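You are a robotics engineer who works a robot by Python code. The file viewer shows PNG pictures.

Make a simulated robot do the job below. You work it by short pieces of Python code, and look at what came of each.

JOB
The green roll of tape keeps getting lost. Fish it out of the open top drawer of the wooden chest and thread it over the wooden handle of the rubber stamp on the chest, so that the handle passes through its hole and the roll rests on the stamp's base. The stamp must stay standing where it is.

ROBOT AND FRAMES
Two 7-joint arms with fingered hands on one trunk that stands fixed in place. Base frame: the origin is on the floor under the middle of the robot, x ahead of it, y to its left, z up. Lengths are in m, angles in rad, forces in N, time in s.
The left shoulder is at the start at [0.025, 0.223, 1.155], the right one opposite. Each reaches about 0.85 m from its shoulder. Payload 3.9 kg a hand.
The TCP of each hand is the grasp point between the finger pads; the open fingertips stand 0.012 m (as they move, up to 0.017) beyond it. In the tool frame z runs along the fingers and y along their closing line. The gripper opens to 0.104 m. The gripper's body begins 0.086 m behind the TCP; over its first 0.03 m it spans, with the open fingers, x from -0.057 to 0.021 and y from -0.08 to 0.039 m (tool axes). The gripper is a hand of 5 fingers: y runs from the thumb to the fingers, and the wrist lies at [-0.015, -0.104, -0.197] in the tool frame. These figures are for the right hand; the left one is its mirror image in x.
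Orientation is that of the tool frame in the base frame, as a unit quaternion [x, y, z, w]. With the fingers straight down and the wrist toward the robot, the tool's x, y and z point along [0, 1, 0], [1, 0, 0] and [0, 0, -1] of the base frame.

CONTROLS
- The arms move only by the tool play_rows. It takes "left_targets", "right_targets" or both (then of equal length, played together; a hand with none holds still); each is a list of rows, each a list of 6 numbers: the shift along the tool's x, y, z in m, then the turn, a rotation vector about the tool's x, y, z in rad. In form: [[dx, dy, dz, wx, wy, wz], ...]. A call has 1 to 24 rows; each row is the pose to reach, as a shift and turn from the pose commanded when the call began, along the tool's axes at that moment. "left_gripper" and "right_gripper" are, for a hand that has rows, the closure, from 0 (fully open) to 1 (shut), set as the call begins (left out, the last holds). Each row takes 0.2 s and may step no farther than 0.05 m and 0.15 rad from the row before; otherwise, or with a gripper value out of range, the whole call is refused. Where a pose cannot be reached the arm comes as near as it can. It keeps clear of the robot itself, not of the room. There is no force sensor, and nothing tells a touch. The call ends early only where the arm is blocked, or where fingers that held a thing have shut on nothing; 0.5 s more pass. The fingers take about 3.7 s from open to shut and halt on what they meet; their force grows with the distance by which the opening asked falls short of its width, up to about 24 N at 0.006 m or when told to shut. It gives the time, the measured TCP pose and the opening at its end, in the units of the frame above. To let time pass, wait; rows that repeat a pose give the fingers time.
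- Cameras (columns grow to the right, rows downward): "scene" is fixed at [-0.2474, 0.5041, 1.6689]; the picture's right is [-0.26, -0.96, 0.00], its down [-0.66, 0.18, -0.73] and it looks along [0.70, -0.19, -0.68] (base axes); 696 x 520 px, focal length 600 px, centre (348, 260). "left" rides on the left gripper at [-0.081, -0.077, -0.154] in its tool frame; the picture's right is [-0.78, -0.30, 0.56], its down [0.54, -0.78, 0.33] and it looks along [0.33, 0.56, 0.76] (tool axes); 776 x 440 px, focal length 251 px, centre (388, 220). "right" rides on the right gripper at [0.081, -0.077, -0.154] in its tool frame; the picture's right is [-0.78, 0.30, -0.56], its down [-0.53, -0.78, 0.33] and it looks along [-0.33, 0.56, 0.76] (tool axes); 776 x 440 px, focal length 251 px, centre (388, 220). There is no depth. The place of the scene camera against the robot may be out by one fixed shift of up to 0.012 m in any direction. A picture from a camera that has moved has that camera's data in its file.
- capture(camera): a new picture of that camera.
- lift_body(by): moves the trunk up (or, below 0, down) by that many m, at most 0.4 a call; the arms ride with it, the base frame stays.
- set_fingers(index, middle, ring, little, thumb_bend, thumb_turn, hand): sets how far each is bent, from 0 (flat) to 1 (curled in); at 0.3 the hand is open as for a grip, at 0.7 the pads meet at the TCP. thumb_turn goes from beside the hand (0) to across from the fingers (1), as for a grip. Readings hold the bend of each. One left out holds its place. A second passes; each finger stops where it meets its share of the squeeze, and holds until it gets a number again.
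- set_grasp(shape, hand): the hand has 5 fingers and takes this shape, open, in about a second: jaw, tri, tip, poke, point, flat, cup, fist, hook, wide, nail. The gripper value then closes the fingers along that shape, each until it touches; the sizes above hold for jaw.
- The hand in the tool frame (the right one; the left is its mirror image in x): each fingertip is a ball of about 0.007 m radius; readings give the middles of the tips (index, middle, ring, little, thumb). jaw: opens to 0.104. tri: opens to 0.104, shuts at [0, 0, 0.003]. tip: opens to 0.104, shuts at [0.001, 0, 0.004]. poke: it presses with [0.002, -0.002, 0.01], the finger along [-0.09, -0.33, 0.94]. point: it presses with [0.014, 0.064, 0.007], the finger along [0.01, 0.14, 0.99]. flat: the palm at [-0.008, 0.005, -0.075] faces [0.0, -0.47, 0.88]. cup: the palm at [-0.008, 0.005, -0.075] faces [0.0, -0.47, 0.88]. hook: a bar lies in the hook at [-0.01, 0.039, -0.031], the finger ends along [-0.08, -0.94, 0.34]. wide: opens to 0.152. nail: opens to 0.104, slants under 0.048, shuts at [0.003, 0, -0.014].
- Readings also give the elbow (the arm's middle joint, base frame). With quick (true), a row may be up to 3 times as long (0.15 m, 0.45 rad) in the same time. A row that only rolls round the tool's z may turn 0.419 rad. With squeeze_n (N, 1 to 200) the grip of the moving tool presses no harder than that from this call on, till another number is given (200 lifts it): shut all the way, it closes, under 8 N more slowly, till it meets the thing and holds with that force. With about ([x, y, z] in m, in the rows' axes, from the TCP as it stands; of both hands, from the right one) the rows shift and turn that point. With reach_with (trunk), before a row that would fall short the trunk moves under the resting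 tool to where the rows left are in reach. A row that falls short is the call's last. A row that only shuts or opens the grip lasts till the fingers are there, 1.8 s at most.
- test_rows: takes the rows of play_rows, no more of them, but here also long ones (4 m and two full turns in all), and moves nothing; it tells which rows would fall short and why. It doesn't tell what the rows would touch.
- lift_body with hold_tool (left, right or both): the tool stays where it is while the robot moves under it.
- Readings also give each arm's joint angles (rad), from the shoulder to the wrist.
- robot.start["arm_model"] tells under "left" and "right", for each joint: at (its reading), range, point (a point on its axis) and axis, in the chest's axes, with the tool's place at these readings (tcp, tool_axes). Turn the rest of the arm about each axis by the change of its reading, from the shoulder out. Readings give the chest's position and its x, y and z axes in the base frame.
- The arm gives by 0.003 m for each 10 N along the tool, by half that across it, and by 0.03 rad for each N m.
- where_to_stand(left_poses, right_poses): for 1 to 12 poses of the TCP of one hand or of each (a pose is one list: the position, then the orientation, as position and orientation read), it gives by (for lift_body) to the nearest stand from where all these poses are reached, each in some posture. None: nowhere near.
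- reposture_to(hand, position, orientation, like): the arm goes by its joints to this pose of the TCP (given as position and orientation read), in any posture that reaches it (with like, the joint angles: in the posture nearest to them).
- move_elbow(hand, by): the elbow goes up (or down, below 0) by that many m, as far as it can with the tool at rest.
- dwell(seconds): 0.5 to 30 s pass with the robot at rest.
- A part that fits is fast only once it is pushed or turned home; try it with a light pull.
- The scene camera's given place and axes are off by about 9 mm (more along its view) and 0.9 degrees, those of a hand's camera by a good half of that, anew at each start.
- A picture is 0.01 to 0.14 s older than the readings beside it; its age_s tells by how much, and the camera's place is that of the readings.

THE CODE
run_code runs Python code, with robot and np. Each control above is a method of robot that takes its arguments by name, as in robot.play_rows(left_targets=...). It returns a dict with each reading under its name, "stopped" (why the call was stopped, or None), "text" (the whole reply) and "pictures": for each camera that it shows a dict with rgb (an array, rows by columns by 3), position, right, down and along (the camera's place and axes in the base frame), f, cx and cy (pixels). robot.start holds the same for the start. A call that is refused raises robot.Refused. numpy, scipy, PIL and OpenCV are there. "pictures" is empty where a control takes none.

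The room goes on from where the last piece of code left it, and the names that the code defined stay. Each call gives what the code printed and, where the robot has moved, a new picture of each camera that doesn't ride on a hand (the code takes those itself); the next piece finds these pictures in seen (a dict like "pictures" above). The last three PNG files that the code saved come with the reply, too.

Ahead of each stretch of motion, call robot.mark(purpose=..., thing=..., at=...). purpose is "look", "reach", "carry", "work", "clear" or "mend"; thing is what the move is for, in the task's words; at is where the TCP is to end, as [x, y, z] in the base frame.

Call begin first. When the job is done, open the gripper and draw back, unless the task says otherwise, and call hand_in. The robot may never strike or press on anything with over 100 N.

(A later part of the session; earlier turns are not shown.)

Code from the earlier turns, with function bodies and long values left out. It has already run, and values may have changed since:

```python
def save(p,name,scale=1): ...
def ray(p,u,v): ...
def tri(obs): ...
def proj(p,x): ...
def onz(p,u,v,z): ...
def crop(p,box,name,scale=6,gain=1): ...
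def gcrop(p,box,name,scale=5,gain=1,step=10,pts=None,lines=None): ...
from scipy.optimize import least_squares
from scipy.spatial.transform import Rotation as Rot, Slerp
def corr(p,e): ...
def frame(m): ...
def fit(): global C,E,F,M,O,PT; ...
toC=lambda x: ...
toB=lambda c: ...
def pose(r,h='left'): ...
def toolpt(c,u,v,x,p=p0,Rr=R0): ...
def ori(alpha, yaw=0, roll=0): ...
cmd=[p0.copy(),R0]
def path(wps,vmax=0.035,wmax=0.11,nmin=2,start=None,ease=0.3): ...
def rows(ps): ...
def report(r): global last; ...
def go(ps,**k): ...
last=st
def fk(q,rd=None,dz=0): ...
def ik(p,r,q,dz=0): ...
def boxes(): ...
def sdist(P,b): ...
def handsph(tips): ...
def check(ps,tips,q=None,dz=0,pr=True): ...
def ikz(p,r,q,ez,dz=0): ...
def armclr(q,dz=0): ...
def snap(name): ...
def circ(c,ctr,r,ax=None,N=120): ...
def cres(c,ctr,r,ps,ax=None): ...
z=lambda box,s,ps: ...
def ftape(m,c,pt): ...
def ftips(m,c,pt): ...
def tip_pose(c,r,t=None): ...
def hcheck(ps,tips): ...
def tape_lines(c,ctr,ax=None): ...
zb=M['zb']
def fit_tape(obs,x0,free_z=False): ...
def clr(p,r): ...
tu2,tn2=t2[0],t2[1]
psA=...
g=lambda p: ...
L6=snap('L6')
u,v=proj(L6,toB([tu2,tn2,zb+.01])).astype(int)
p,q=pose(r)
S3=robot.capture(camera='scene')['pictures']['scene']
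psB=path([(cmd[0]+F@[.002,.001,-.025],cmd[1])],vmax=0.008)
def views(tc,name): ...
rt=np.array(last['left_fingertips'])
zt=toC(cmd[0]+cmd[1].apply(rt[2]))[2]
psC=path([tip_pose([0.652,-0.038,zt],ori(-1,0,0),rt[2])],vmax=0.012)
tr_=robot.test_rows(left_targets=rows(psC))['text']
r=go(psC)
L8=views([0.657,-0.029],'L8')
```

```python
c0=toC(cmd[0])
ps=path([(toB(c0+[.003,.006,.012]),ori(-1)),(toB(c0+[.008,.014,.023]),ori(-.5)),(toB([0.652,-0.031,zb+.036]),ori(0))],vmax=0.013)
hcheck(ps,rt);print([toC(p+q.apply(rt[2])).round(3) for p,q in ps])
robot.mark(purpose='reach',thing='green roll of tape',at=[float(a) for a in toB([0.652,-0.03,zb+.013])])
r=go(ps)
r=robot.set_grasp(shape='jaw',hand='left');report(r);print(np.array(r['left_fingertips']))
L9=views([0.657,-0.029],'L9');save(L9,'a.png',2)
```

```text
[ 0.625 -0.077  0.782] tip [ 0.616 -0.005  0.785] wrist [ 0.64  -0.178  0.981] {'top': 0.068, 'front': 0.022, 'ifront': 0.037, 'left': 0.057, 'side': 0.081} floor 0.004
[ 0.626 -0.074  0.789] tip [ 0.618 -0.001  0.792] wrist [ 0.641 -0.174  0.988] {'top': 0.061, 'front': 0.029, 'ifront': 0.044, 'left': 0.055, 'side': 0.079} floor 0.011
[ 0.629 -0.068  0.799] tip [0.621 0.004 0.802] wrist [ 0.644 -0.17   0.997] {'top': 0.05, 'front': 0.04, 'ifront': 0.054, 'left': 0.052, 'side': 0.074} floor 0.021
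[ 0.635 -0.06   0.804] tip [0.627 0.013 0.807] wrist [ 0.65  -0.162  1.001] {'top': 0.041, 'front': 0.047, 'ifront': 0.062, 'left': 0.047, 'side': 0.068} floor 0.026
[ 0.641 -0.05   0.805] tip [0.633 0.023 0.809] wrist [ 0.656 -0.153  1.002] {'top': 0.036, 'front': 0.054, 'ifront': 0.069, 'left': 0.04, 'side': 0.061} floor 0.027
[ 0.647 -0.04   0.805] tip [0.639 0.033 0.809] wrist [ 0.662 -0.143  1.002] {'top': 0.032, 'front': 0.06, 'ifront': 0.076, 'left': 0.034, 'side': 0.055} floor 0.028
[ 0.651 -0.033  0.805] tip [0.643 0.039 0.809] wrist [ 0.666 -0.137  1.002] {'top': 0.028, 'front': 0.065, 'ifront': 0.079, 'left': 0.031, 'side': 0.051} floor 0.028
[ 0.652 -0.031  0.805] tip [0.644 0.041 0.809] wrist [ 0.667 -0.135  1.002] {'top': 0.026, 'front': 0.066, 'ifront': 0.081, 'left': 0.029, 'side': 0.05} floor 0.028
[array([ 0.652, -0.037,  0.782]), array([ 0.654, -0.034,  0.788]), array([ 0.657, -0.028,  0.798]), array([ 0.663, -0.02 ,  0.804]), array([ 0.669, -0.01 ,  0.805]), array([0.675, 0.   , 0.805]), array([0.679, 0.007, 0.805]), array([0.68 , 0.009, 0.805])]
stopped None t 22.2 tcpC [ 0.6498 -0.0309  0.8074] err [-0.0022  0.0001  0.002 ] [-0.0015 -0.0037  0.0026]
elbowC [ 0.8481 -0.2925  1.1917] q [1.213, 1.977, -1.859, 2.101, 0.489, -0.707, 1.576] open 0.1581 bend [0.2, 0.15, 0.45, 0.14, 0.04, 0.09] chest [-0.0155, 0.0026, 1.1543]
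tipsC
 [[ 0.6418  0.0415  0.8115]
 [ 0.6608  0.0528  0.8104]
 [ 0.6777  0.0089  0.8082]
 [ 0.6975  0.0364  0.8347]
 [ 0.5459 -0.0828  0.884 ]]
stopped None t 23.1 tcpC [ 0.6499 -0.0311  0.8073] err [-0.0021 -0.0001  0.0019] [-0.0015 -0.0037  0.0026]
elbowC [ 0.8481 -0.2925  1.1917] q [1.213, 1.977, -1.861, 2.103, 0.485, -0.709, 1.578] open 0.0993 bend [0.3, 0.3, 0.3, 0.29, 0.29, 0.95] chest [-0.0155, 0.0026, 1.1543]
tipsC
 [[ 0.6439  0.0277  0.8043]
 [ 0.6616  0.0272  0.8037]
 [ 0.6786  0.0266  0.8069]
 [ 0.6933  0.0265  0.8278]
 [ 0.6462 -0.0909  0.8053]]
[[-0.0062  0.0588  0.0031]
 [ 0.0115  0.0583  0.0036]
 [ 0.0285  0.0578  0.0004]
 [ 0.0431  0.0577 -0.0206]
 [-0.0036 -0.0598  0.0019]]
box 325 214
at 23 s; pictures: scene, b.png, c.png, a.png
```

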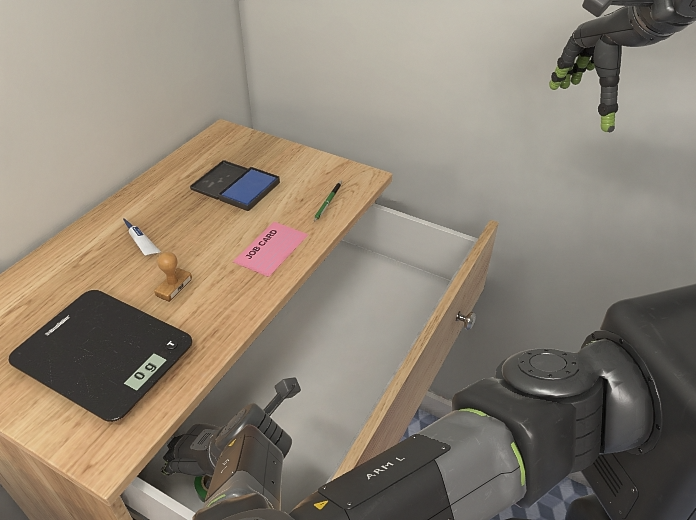

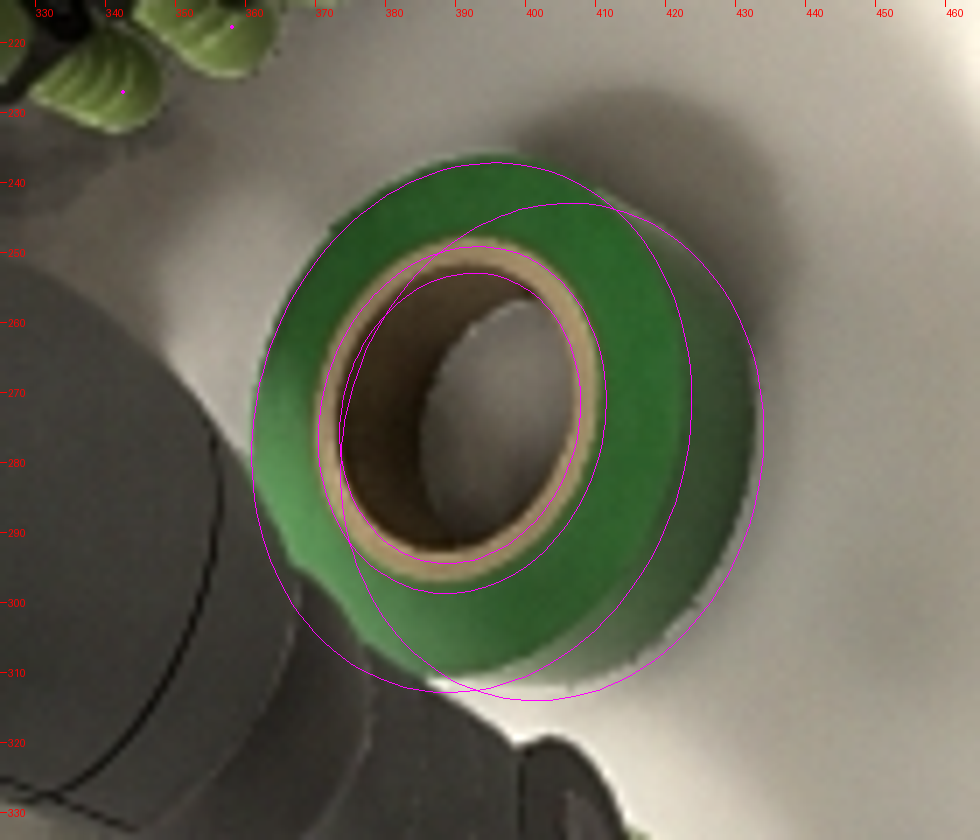

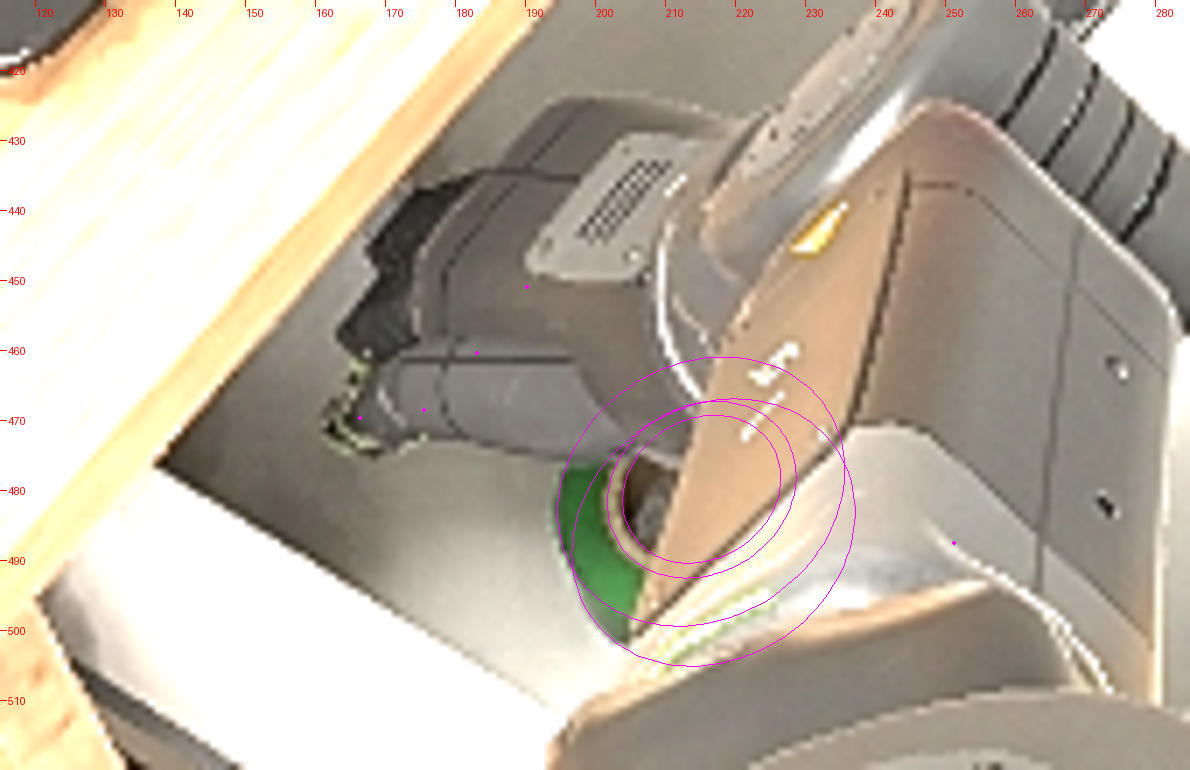

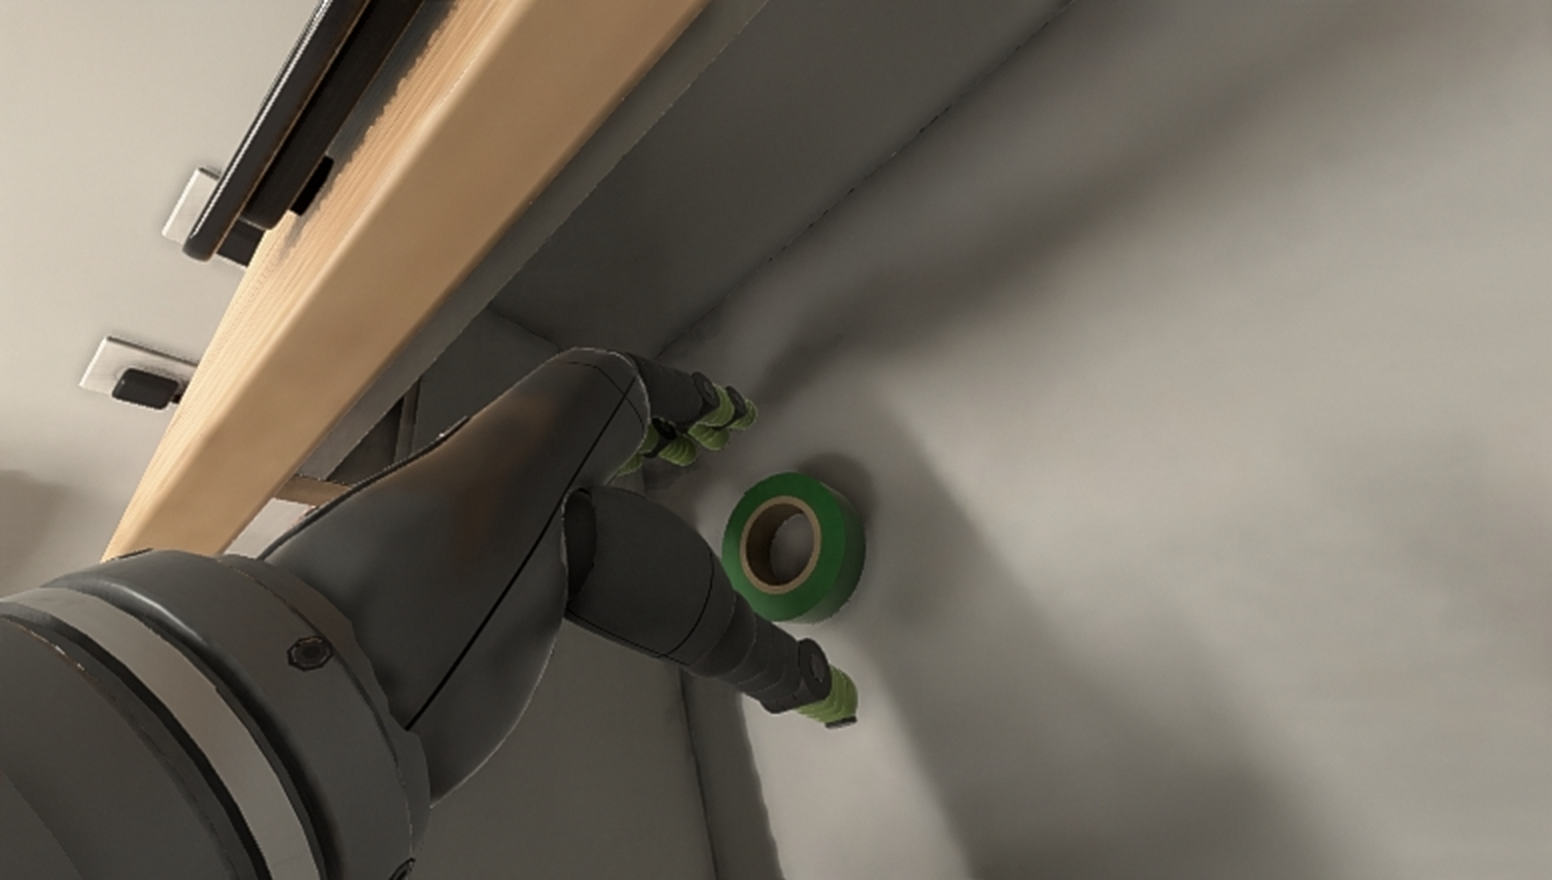

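```python
rd9=last
from scipy.ndimage import map_coordinates, gaussian_filter1d
def edges(c,curve,rng=2.0,thr=12,mode='rgb'):
    img=c['rgb'].astype(float);t=np.gradient(curve,axis=0);nrm=np.c_[t[:,1],-t[:,0]];nrm/=np.linalg.norm(nrm,axis=1)[:,None]
    s=np.arange(-rng-1,rng+1.01,.1);out=[];idx=[]
    for i,(p,n_) in enumerate(zip(curve,nrm)):
        X=p+np.outer(s,n_)-.5
        pr=np.stack([map_coordinates(img[...,k],[X[:,1],X[:,0]],order=1) for k in range(3)],1)
        g=np.linalg.norm(gaussian_filter1d(pr,5,axis=0,order=1),axis=1)*10
        j=10+np.argmax(g[10:-10])
        if g[j]>thr and 10<j<len(s)-11: out.append(p+s[j]*n_);idx.append(i)
    return np.array(out),idx
ctr=toB([0.6572,-0.0277,zb]);ls=tape_lines(L9,ctr)
eo=edges(L9,ls[0],1.5)[0];eo=eo[(eo[:,0]<408)&(eo[:,1]<272)]
ec=edges(L9,ls[1],1.3)[0];ei=edges(L9,ls[2],1.3)[0];eb=edges(L9,ls[3],1.5)[0];eb=eb[(eb[:,0]>418)&(eb[:,1]>255)]
ebi=edges(L9,circ(L9,ctr,M['ti']),1.5,8)[0];ebi=ebi[(ebi[:,0]<396)&(ebi[:,1]<283)]
def f(x):
    b=toB([x[0],x[1],zb]);t=b+[0,0,x[5]]
    return np.r_[cres(L9,t,x[2],eo),cres(L9,t,x[3],ec),cres(L9,t,x[4],ei),cres(L9,b,x[2],eb),cres(L9,b,x[4],ebi)]
s9=least_squares(f,[.657,-.028,.031,.02,.017,.019],loss='soft_l1',f_scale=.3,x_scale=.01);print(s9.x.round(5).tolist(),np.sqrt(np.mean(s9.fun**2)))
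gcrop(L9,(345,225,445,325),'a.png',9,1.4,pts=np.vstack([eo,ec,ei,eb,ebi]))
```

```text
[0.65723, -0.02746, 0.03073, 0.0203, 0.01709, 0.01886] 0.15475645649401004
at 23 s; pictures: a.png
```

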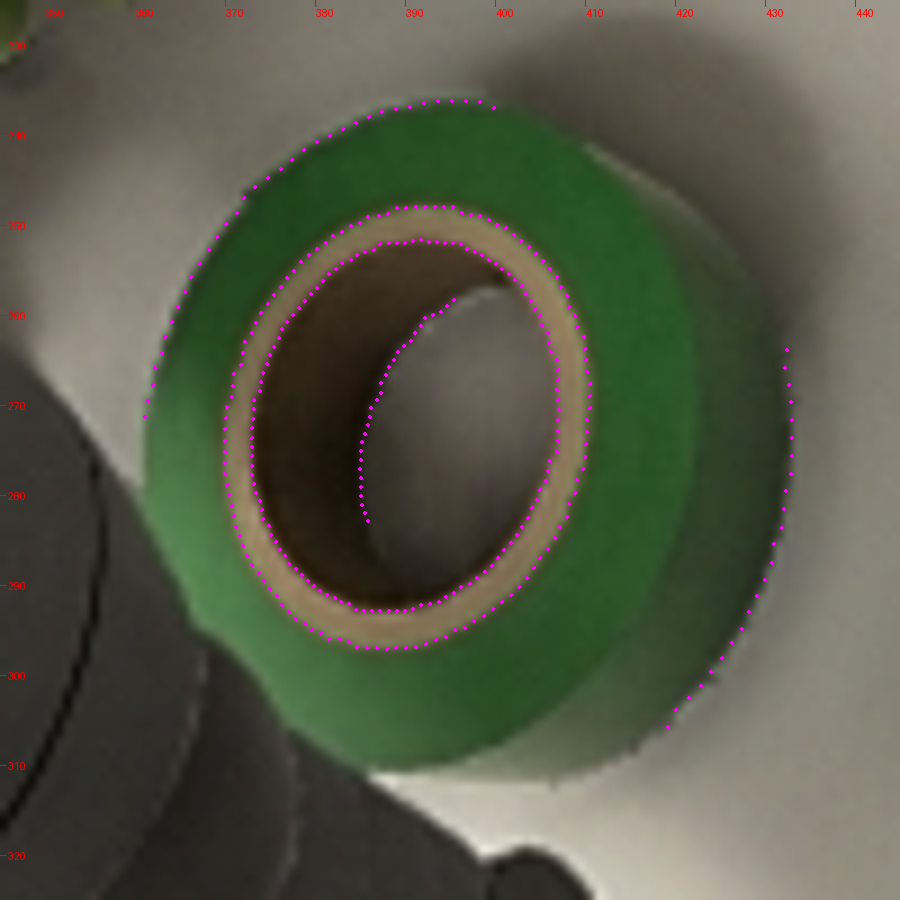

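```python
M['tr'],M['tc'],M['ti'],M['tH']=s9.x[2:]
ps=path([(toB([0.6545,-0.0273,zb+.014]),ori(0))],vmax=0.009)
r=go(ps,left_gripper=0.18)
r=go([tuple(cmd)],left_gripper=1.0,squeeze_n=10);print(np.array(r['left_fingertips']));print(r['text'])
L10=views(s9.x[:2],'L10');save(L10,'a.png',2)
```

```text
stopped None t 24.4 tcpC [ 0.6552 -0.0273  0.786 ] err [0.0007 0.     0.0026] [-0.0015 -0.0037  0.0026]
elbowC [ 0.841  -0.2807  1.1832] q [1.23, 1.932, -1.936, 2.049, 0.407, -0.675, 1.651] open 0.0873 bend [0.37, 0.37, 0.37, 0.38, 0.36, 0.98] chest [-0.0155, 0.0026, 1.1543]
tipsC
 [[ 0.6489  0.0226  0.7825]
 [ 0.6665  0.0226  0.7825]
 [ 0.6834  0.0236  0.7861]
 [ 0.698   0.023   0.8022]
 [ 0.6554 -0.0787  0.7826]]
stopped None t 26.5 tcpC [ 0.6552 -0.0274  0.7859] err [ 0.0007 -0.0001  0.0025] [-0.0008 -0.0018  0.0026]
elbowC [ 0.841  -0.2807  1.1832] q [1.23, 1.932, -1.936, 2.049, 0.407, -0.677, 1.651] open 0.0527 bend [0.51, 0.51, 0.57, 0.57, 0.49, 1.0] chest [-0.0154, 0.0027, 1.1543]
tipsC
 [[ 0.6491  0.004   0.7822]
 [ 0.6667  0.0056  0.782 ]
 [ 0.6832 -0.0018  0.786 ]
 [ 0.6977 -0.0002  0.7983]
 [ 0.6544 -0.0658  0.7826]]
[[-0.0062  0.0313  0.0037]
 [ 0.0114  0.033   0.0039]
 [ 0.0279  0.0256 -0.0001]
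 [ 0.0424  0.0273 -0.0125]
 [-0.0007 -0.0384  0.0033]]
clock: 26.5
left_position: [0.2416, 0.58, 0.7859]
left_orientation: [0.383, 0.924, 0.0, 0.001]
left_opening: 0.0527
left_shape: jaw
left_bend: [0.51, 0.51, 0.57, 0.57, 0.49, 1.0]
left_fingertips: [[-0.0062, 0.0313, 0.0037], [0.0114, 0.033, 0.0039], [0.0279, 0.0256, -0.0001], [0.0424, 0.0273, -0.0125], [-0.0007, -0.0384, 0.0033]]
left_joint angles: [1.23, 1.932, -1.936, 2.049, 0.407, -0.677, 1.651]
left_elbow: [-0.069, 0.5332, 1.1832]
right_position: [0.3689, 0.0141, 1.2792]
right_orientation: [0.707, 0.707, 0.0, 0.0]
right_opening: 0.1037
right_shape: jaw
right_bend: [0.3, 0.3, 0.3, 0.3, 0.3, 0.97]
right_fingertips: [[0.0061, 0.0579, 0.003], [-0.0106, 0.0589, 0.0037], [-0.0279, 0.0589, 0.0002], [-0.0428, 0.0571, -0.0186], [0.0005, -0.059, 0.0021]]
right_joint angles: [2.41, 0.274, -1.386, 1.649, -1.415, 1.78, -1.737]
right_elbow: [0.2491, -0.2937, 1.3822]
left joints allow a turn about the tool's z of: [6.109, -2.094]
trunk travel left (down, up): [-0.271, 0.12]
chest position: [-0.0154, 0.0027, 1.1543]
chest axes: [[0.9986, -0.0001, -0.0534], [0.0, 1.0, -0.0023], [0.0534, 0.0022, 0.9986]]
box 316 210
at 27 s; pictures: scene, b.png, c.png, a.png
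```

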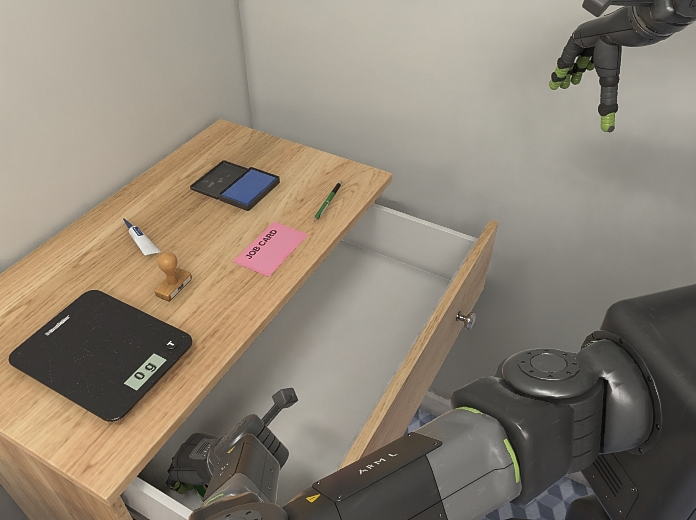

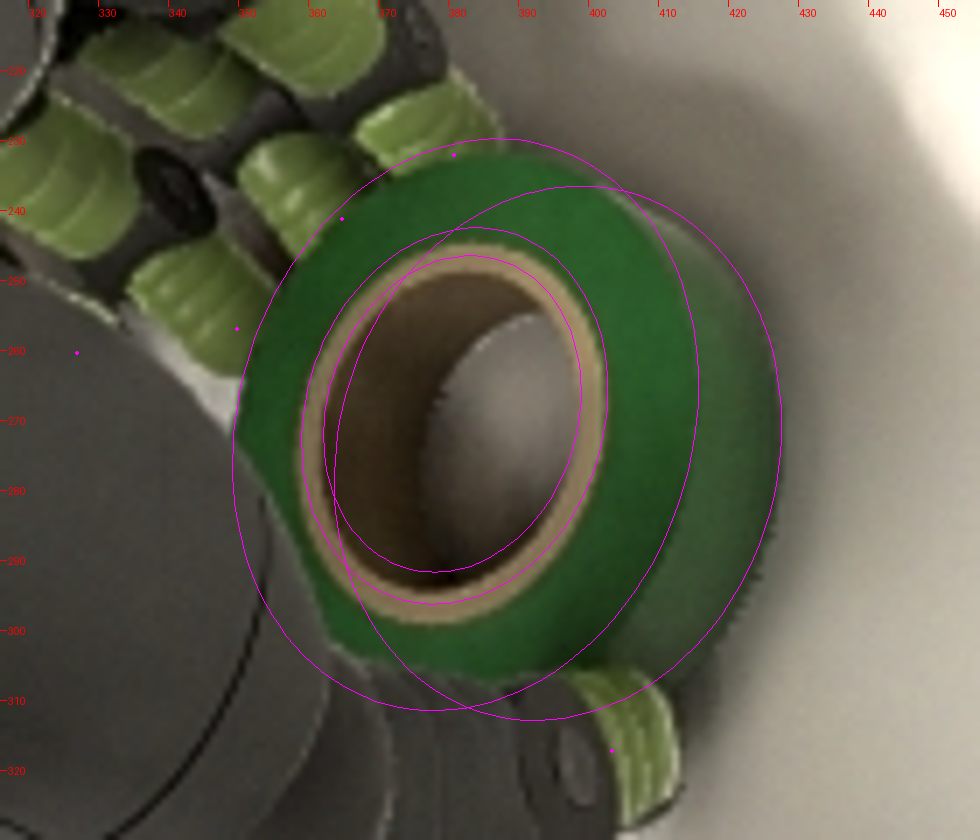

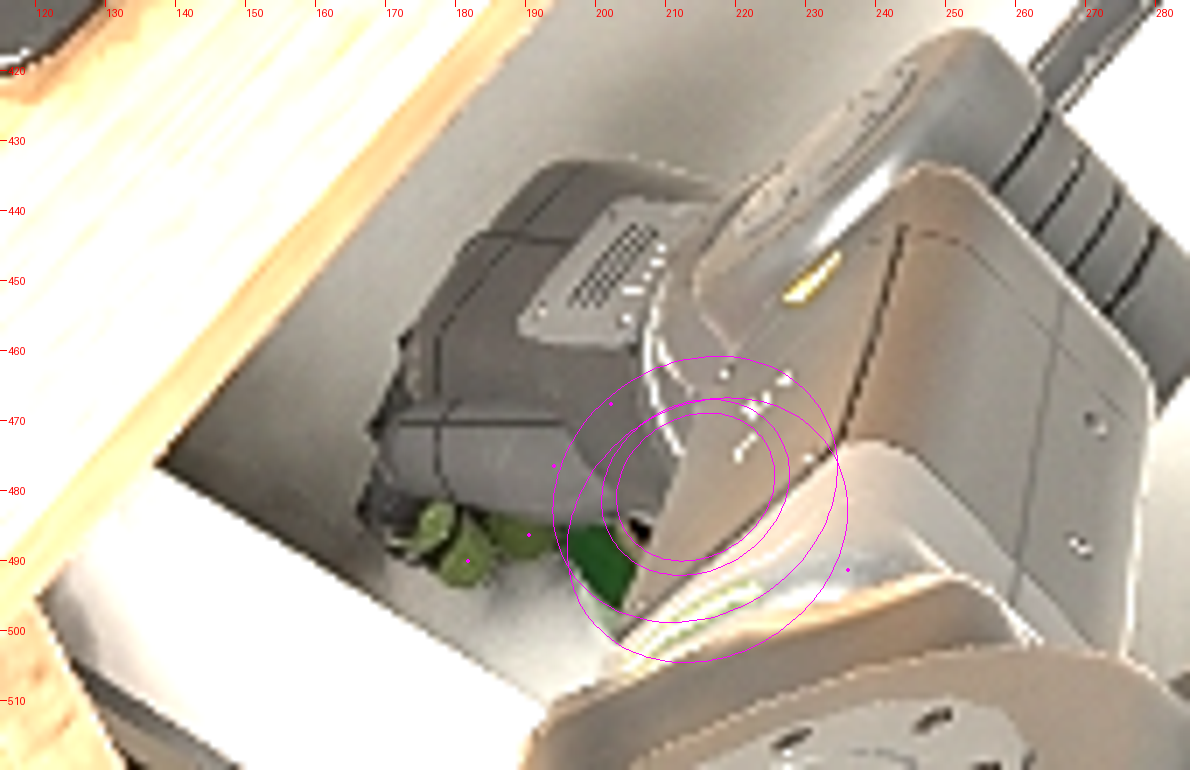

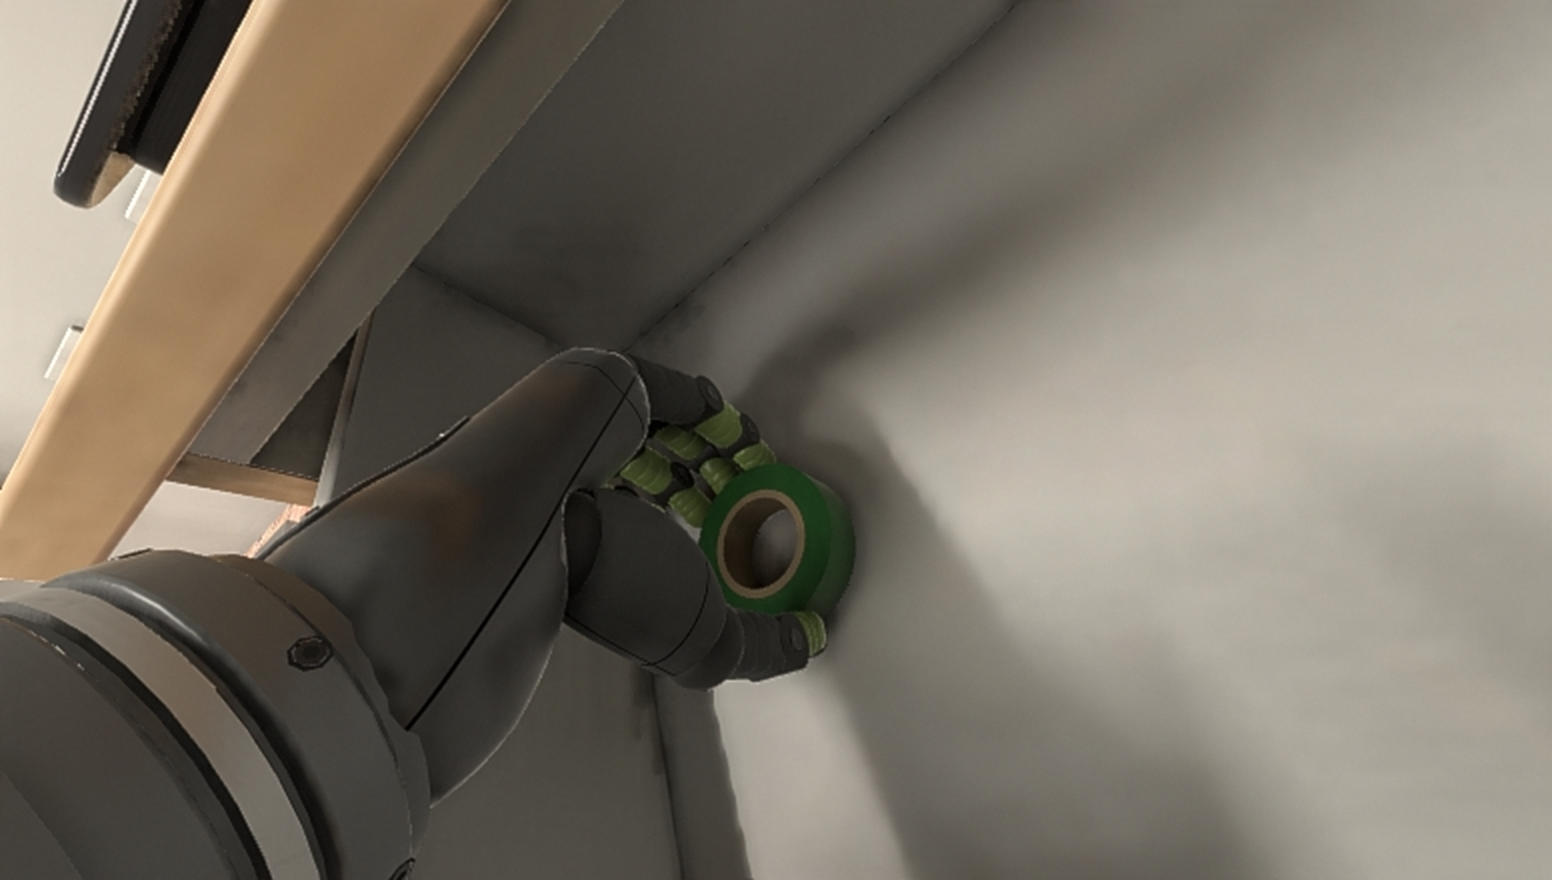

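```python
rd10=last
def fit_held(c,rd,x0,tilt=True,show=None,rng=(2.0,1.2,1.0)):
    p,q=pose(rd);x=np.array(x0,float)
    def geo(x):
        B=(q*Rot.from_rotvec([x[3],x[4],0])).as_matrix()@np.diag([1,-1,-1]);mid=p+q.apply(x[:3])
        return mid-B[:,2]*M['tH']/2,mid+B[:,2]*M['tH']/2,B
    for rg in rng:
        b,t,B=geo(x);ls=tape_lines(c,b,B);u0,v0=proj(c,t)
        eo=edges(c,ls[0],rg)[0];eo=eo[(eo[:,0]<u0+20)&(eo[:,1]<v0-5)]
        ec=edges(c,ls[1],min(rg,1.4))[0];ei=edges(c,ls[2],min(rg,1.4))[0];eb=edges(c,ls[3],rg,8)[0];eb=eb[(eb[:,0]>u0+34)&(eb[:,1]>v0-22)&(eb[:,1]<v0+30)]
        ebi=edges(c,circ(c,b,M['ti'],B),rg,8)[0];ebi=ebi[(ebi[:,0]<u0+6)&(ebi[:,1]<v0+10)]
        def f(x):
            b,t,B=geo(x)
            return np.r_[cres(c,t,M['tr'],eo,B),cres(c,t,M['tc'],ec,B),cres(c,t,M['ti'],ei,B),cres(c,b,M['tr'],eb,B),cres(c,b,M['ti'],ebi,B),(x[3:]-x0[3:])*(0 if tilt else 1e4)]
        s=least_squares(f,x,loss='soft_l1',f_scale=.3,x_scale=.01);x=s.x
    print('held mm',(x[:3]*1000).round(2),'tilt deg',np.degrees(x[3:]).round(2),'rms',np.sqrt(np.mean(s.fun**2)).round(3),'bottom',toC(geo(x)[0]),'top',toC(geo(x)[1]))
    if show: gcrop(c,(330,190,470,330),show,7,1.2,pts=np.vstack([eo,ec,ei,eb,ebi]))
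    return x
h10=fit_held(L10,rd10,np.array([.003,-.002,.007,0,0]))
gt=np.array(last['left_fingertips'])
ps=path([(toB([0.652,-0.045,0.815]),ori(0)),(toB([0.635,-0.085,0.89]),ori(0)),(toB([0.61,-0.078,0.975]),ori(0)),(toB([0.57,-0.005,1.045]),ori(0)),(toB([0.515,0.125,1.065]),ori(0))],vmax=0.03)
hcheck(ps,gt);tr_=robot.test_rows(left_targets=rows(ps))['text'];print(tr_,len(ps))
```

```text
held mm [ 2.1  -2.52  5.47] tilt deg [ 0.35 -0.33] rms 0.159 bottom [ 0.6573 -0.0299  0.771 ] top [ 0.6574 -0.0298  0.7898]
[ 0.654 -0.028  0.785] tip [0.648 0.003 0.782] wrist [ 0.669 -0.132  0.982] {'top': 0.036, 'front': 0.056, 'ifront': 0.066, 'left': 0.027, 'side': 0.048} floor 0.004
[ 0.654 -0.031  0.791] tip [ 0.648 -0.     0.787] wrist [ 0.669 -0.135  0.988] {'top': 0.035, 'front': 0.057, 'ifront': 0.068, 'left': 0.027, 'side': 0.049} floor 0.009
[ 0.653 -0.037  0.8  ] tip [ 0.647 -0.005  0.796] wrist [ 0.668 -0.141  0.997] {'top': 0.034, 'front': 0.058, 'ifront': 0.073, 'left': 0.028, 'side': 0.051} floor 0.018
[ 0.652 -0.044  0.813] tip [ 0.646 -0.012  0.809] wrist [ 0.667 -0.148  1.01 ] {'top': 0.026, 'front': 0.063, 'ifront': 0.079, 'left': 0.029, 'side': 0.055} floor 0.031
[ 0.65  -0.054  0.829] tip [ 0.644 -0.022  0.825] wrist [ 0.665 -0.158  1.026] {'top': 0.017, 'front': 0.07, 'ifront': 0.084, 'left': 0.032, 'side': 0.062} floor 0.047
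[ 0.646 -0.067  0.847] tip [ 0.64  -0.036  0.844] wrist [ 0.661 -0.171  1.044] {'top': 0.02, 'front': 0.076, 'ifront': 0.088, 'left': 0.041, 'side': 0.071} floor 0.066
[ 0.64  -0.081  0.87 ] tip [ 0.634 -0.049  0.867] wrist [ 0.655 -0.185  1.067] {'top': 0.027, 'front': 0.083, 'ifront': 0.079, 'left': 0.048, 'side': 0.083} floor 0.089
[ 0.633 -0.085  0.898] tip [ 0.627 -0.054  0.894] wrist [ 0.648 -0.189  1.095] {'top': 0.029, 'front': 0.088, 'ifront': 0.075, 'left': 0.059, 'side': 0.091} floor 0.116
[ 0.626 -0.084  0.926] tip [ 0.619 -0.052  0.922] wrist [ 0.641 -0.188  1.123] {'top': 0.03, 'front': 0.089, 'ifront': 0.081, 'left': 0.077, 'side': 0.1} floor 0.144
[ 0.618 -0.081  0.954] tip [ 0.611 -0.05   0.95 ] wrist [ 0.633 -0.185  1.151] {'top': 0.036, 'front': 0.095, 'ifront': 0.096, 'left': 0.1, 'side': 0.111} floor 0.172
[ 0.608 -0.077  0.981] tip [ 0.601 -0.045  0.977] wrist [ 0.623 -0.181  1.178] {'top': 0.043, 'front': 0.11, 'ifront': 0.116, 'left': 0.127, 'side': 0.127} floor 0.199
[ 0.597 -0.063  1.004] tip [ 0.591 -0.031  1.   ] wrist [ 0.612 -0.167  1.201] {'top': 0.051, 'front': 0.133, 'ifront': 0.142, 'left': 0.151, 'side': 0.139} floor 0.222
[ 0.588 -0.043  1.023] tip [ 0.581 -0.012  1.02 ] wrist [ 0.603 -0.147  1.22 ] {'top': 0.063, 'front': 0.16, 'ifront': 0.169, 'left': 0.172, 'side': 0.151} floor 0.242
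[ 0.577 -0.021  1.038] tip [0.571 0.011 1.035] wrist [ 0.592 -0.125  1.235] {'top': 0.077, 'front': 0.187, 'ifront': 0.196, 'left': 0.19, 'side': 0.166} floor 0.257
[0.566 0.004 1.048] tip [0.559 0.036 1.044] wrist [ 0.581 -0.1    1.245] {'top': 0.086, 'front': 0.213, 'ifront': 0.221, 'left': 0.205, 'side': 0.18} floor 0.266
[0.554 0.03  1.054] tip [0.547 0.061 1.051] wrist [ 0.569 -0.074  1.251] {'top': 0.093, 'front': 0.238, 'ifront': 0.245, 'left': 0.217, 'side': 0.194} floor 0.273
[0.543 0.055 1.059] tip [0.537 0.086 1.055] wrist [ 0.558 -0.049  1.256] {'top': 0.097, 'front': 0.262, 'ifront': 0.267, 'left': 0.228, 'side': 0.205} floor 0.277
[0.534 0.076 1.062] tip [0.528 0.107 1.058] wrist [ 0.549 -0.028  1.259] {'top': 0.1, 'front': 0.282, 'ifront': 0.286, 'left': 0.236, 'side': 0.214} floor 0.28
[0.527 0.094 1.064] tip [0.521 0.125 1.06 ] wrist [ 0.542 -0.01   1.261] {'top': 0.102, 'front': 0.299, 'ifront': 0.302, 'left': 0.242, 'side': 0.221} floor 0.282
[0.522 0.107 1.065] tip [0.516 0.139 1.061] wrist [0.537 0.003 1.262] {'top': 0.103, 'front': 0.311, 'ifront': 0.314, 'left': 0.246, 'side': 0.226} floor 0.283
[0.518 0.117 1.065] tip [0.512 0.148 1.061] wrist [0.533 0.013 1.262] {'top': 0.103, 'front': 0.32, 'ifront': 0.323, 'left': 0.249, 'side': 0.229} floor 0.283
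[0.516 0.123 1.065] tip [0.51  0.154 1.061] wrist [0.531 0.019 1.262] {'top': 0.103, 'front': 0.326, 'ifront': 0.328, 'left': 0.251, 'side': 0.231} floor 0.283
[0.515 0.125 1.065] tip [0.509 0.156 1.061] wrist [0.53  0.021 1.262] {'top': 0.103, 'front': 0.328, 'ifront': 0.33, 'left': 0.251, 'side': 0.232} floor 0.283
every row is in reach
left fingertips at the last pose, as now bent (base frame): [[0.475, 0.605, 1.063], [0.464, 0.618, 1.063], [0.447, 0.625, 1.067], [0.438, 0.637, 1.079], [0.422, 0.56, 1.064]] 23
at 27 s; pictures: scene
```

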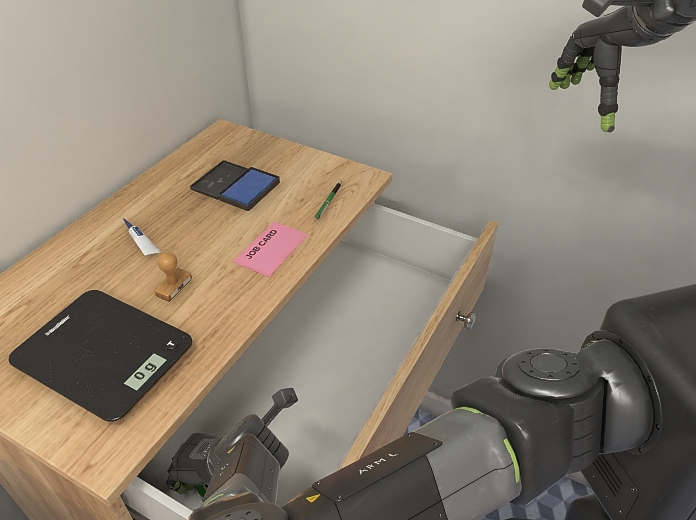

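```python
ps=path([(toB([0.652,-0.056,0.814]),ori(0)),(toB([0.638,-0.096,0.885]),ori(0)),(toB([0.615,-0.085,0.98]),ori(0)),(toB([0.572,-0.005,1.045]),ori(0)),(toB([0.517,0.118,1.062]),ori(0))],vmax=0.034)
tr_=robot.test_rows(left_targets=rows(ps))['text'];print(tr_,len(ps))
assert tr_.startswith('every row') and len(ps)<=24
robot.mark(purpose='carry',thing='green roll of tape',at=[float(a) for a in toB([0.479,0.168,0.986])])
r=go(ps);rd11=r
L11=snap('L11');save(L11,'a.png',2)
h11=fit_held(L11,rd11,h10,show='b.png')
gcrop(L11,(390,170,490,270),'c.png',10,1.0)
```

```text
every row is in reach
left fingertips at the last pose, as now bent (base frame): [[0.469, 0.601, 1.06], [0.457, 0.614, 1.06], [0.44, 0.621, 1.064], [0.431, 0.633, 1.076], [0.416, 0.557, 1.061]] 20
stopped None t 31.2 tcpC [0.5182 0.1179 1.0633] err [ 0.0012 -0.0001  0.0013] [-0.0018  0.0008 -0.    ]
elbowC [ 0.7392 -0.1639  1.1289] q [0.935, 1.4, -0.435, 1.653, 0.972, -1.614, 0.819] open 0.0522 bend [0.52, 0.52, 0.58, 0.57, 0.49, 1.0] chest [-0.0144, 0.0034, 1.1578]
tipsC
 [[0.512  0.1493 1.0597]
 [0.5292 0.1487 1.0597]
 [0.546  0.1418 1.0638]
 [0.5611 0.1442 1.076 ]
 [0.5183 0.0792 1.0601]]
held mm [ 2.18 -2.69  7.17] tilt deg [0.21 0.01] rms 0.158 bottom [0.5204 0.1153 1.0467] top [0.5203 0.1153 1.0656]
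at 31 s; pictures: scene, a.png, b.png, c.png
```

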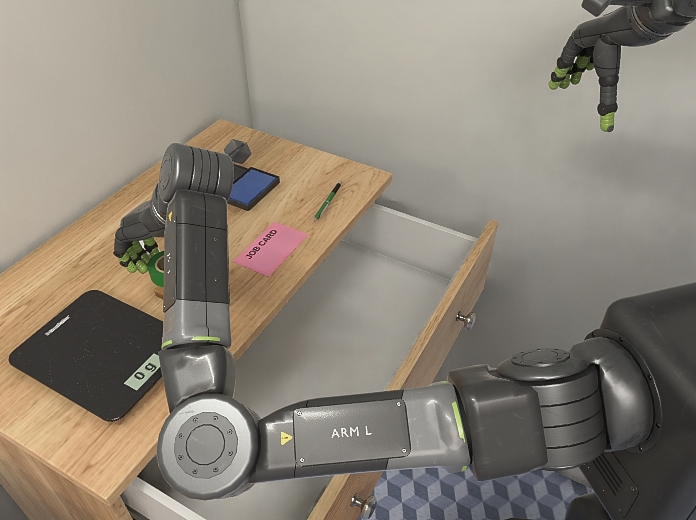

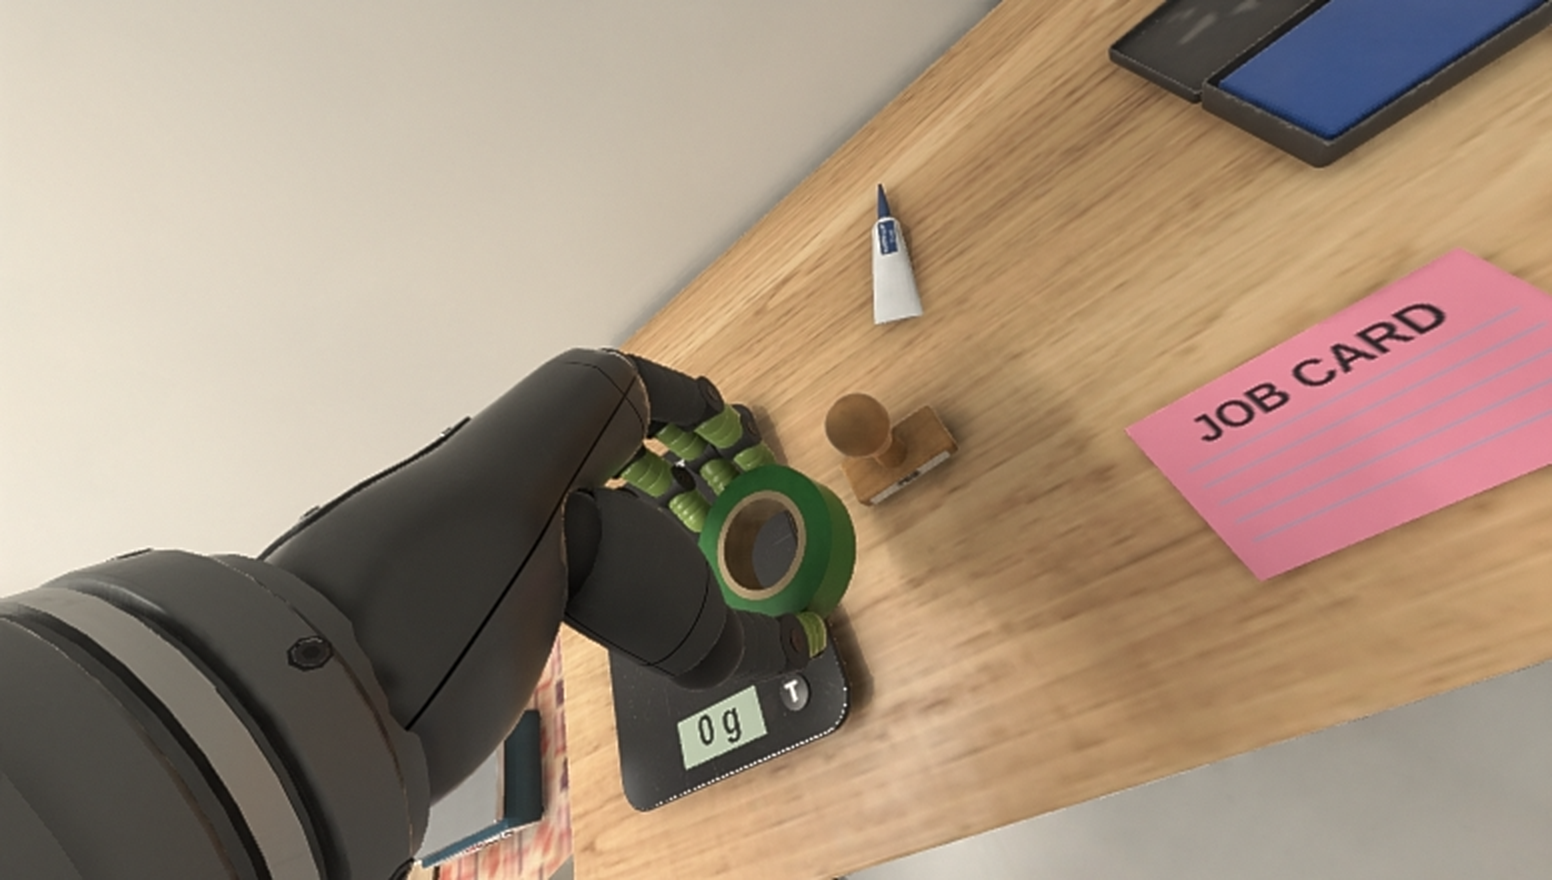

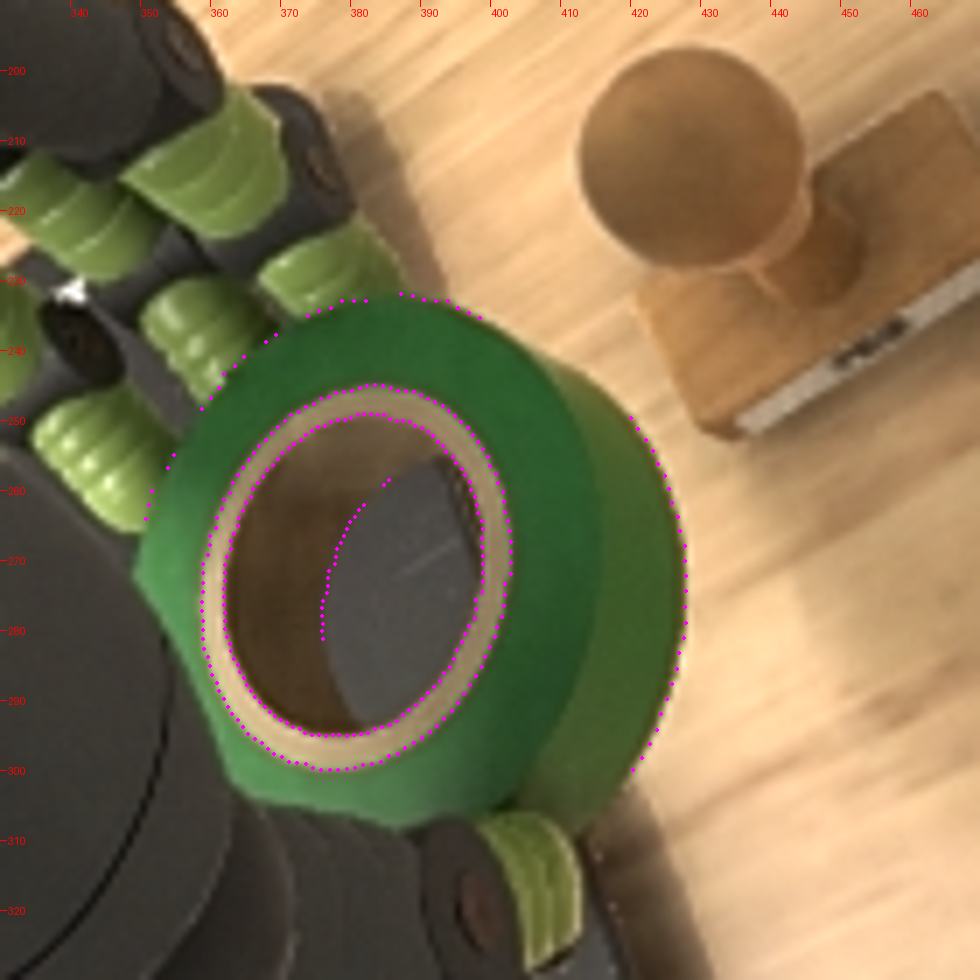

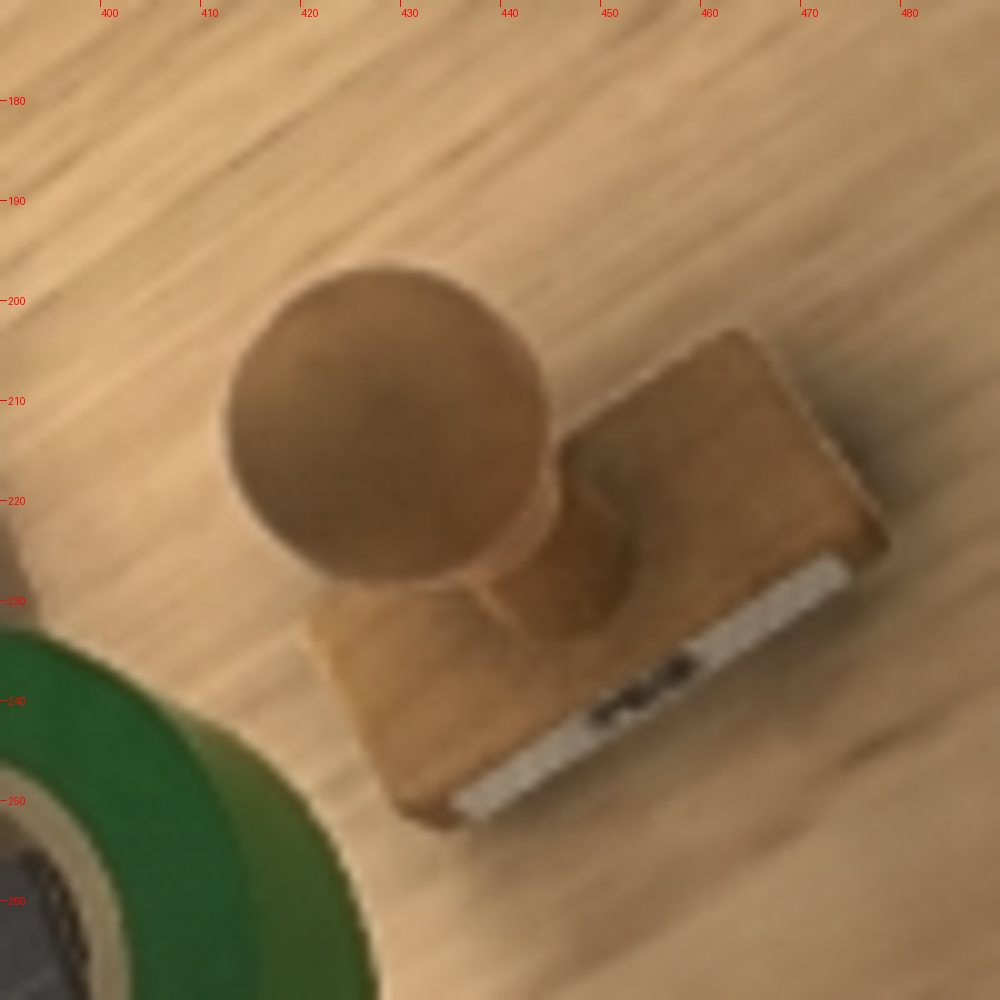

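```python
gcrop(L11,(545,20,776,305),'a.png',5,1.0)
gcrop(L11,(320,320,440,440),'b.png',9,1.0)
gcrop(L11,(410,80,490,175),'c.png',10,1.0)
```

```text
at 31 s; pictures: a.png, b.png, c.png
```

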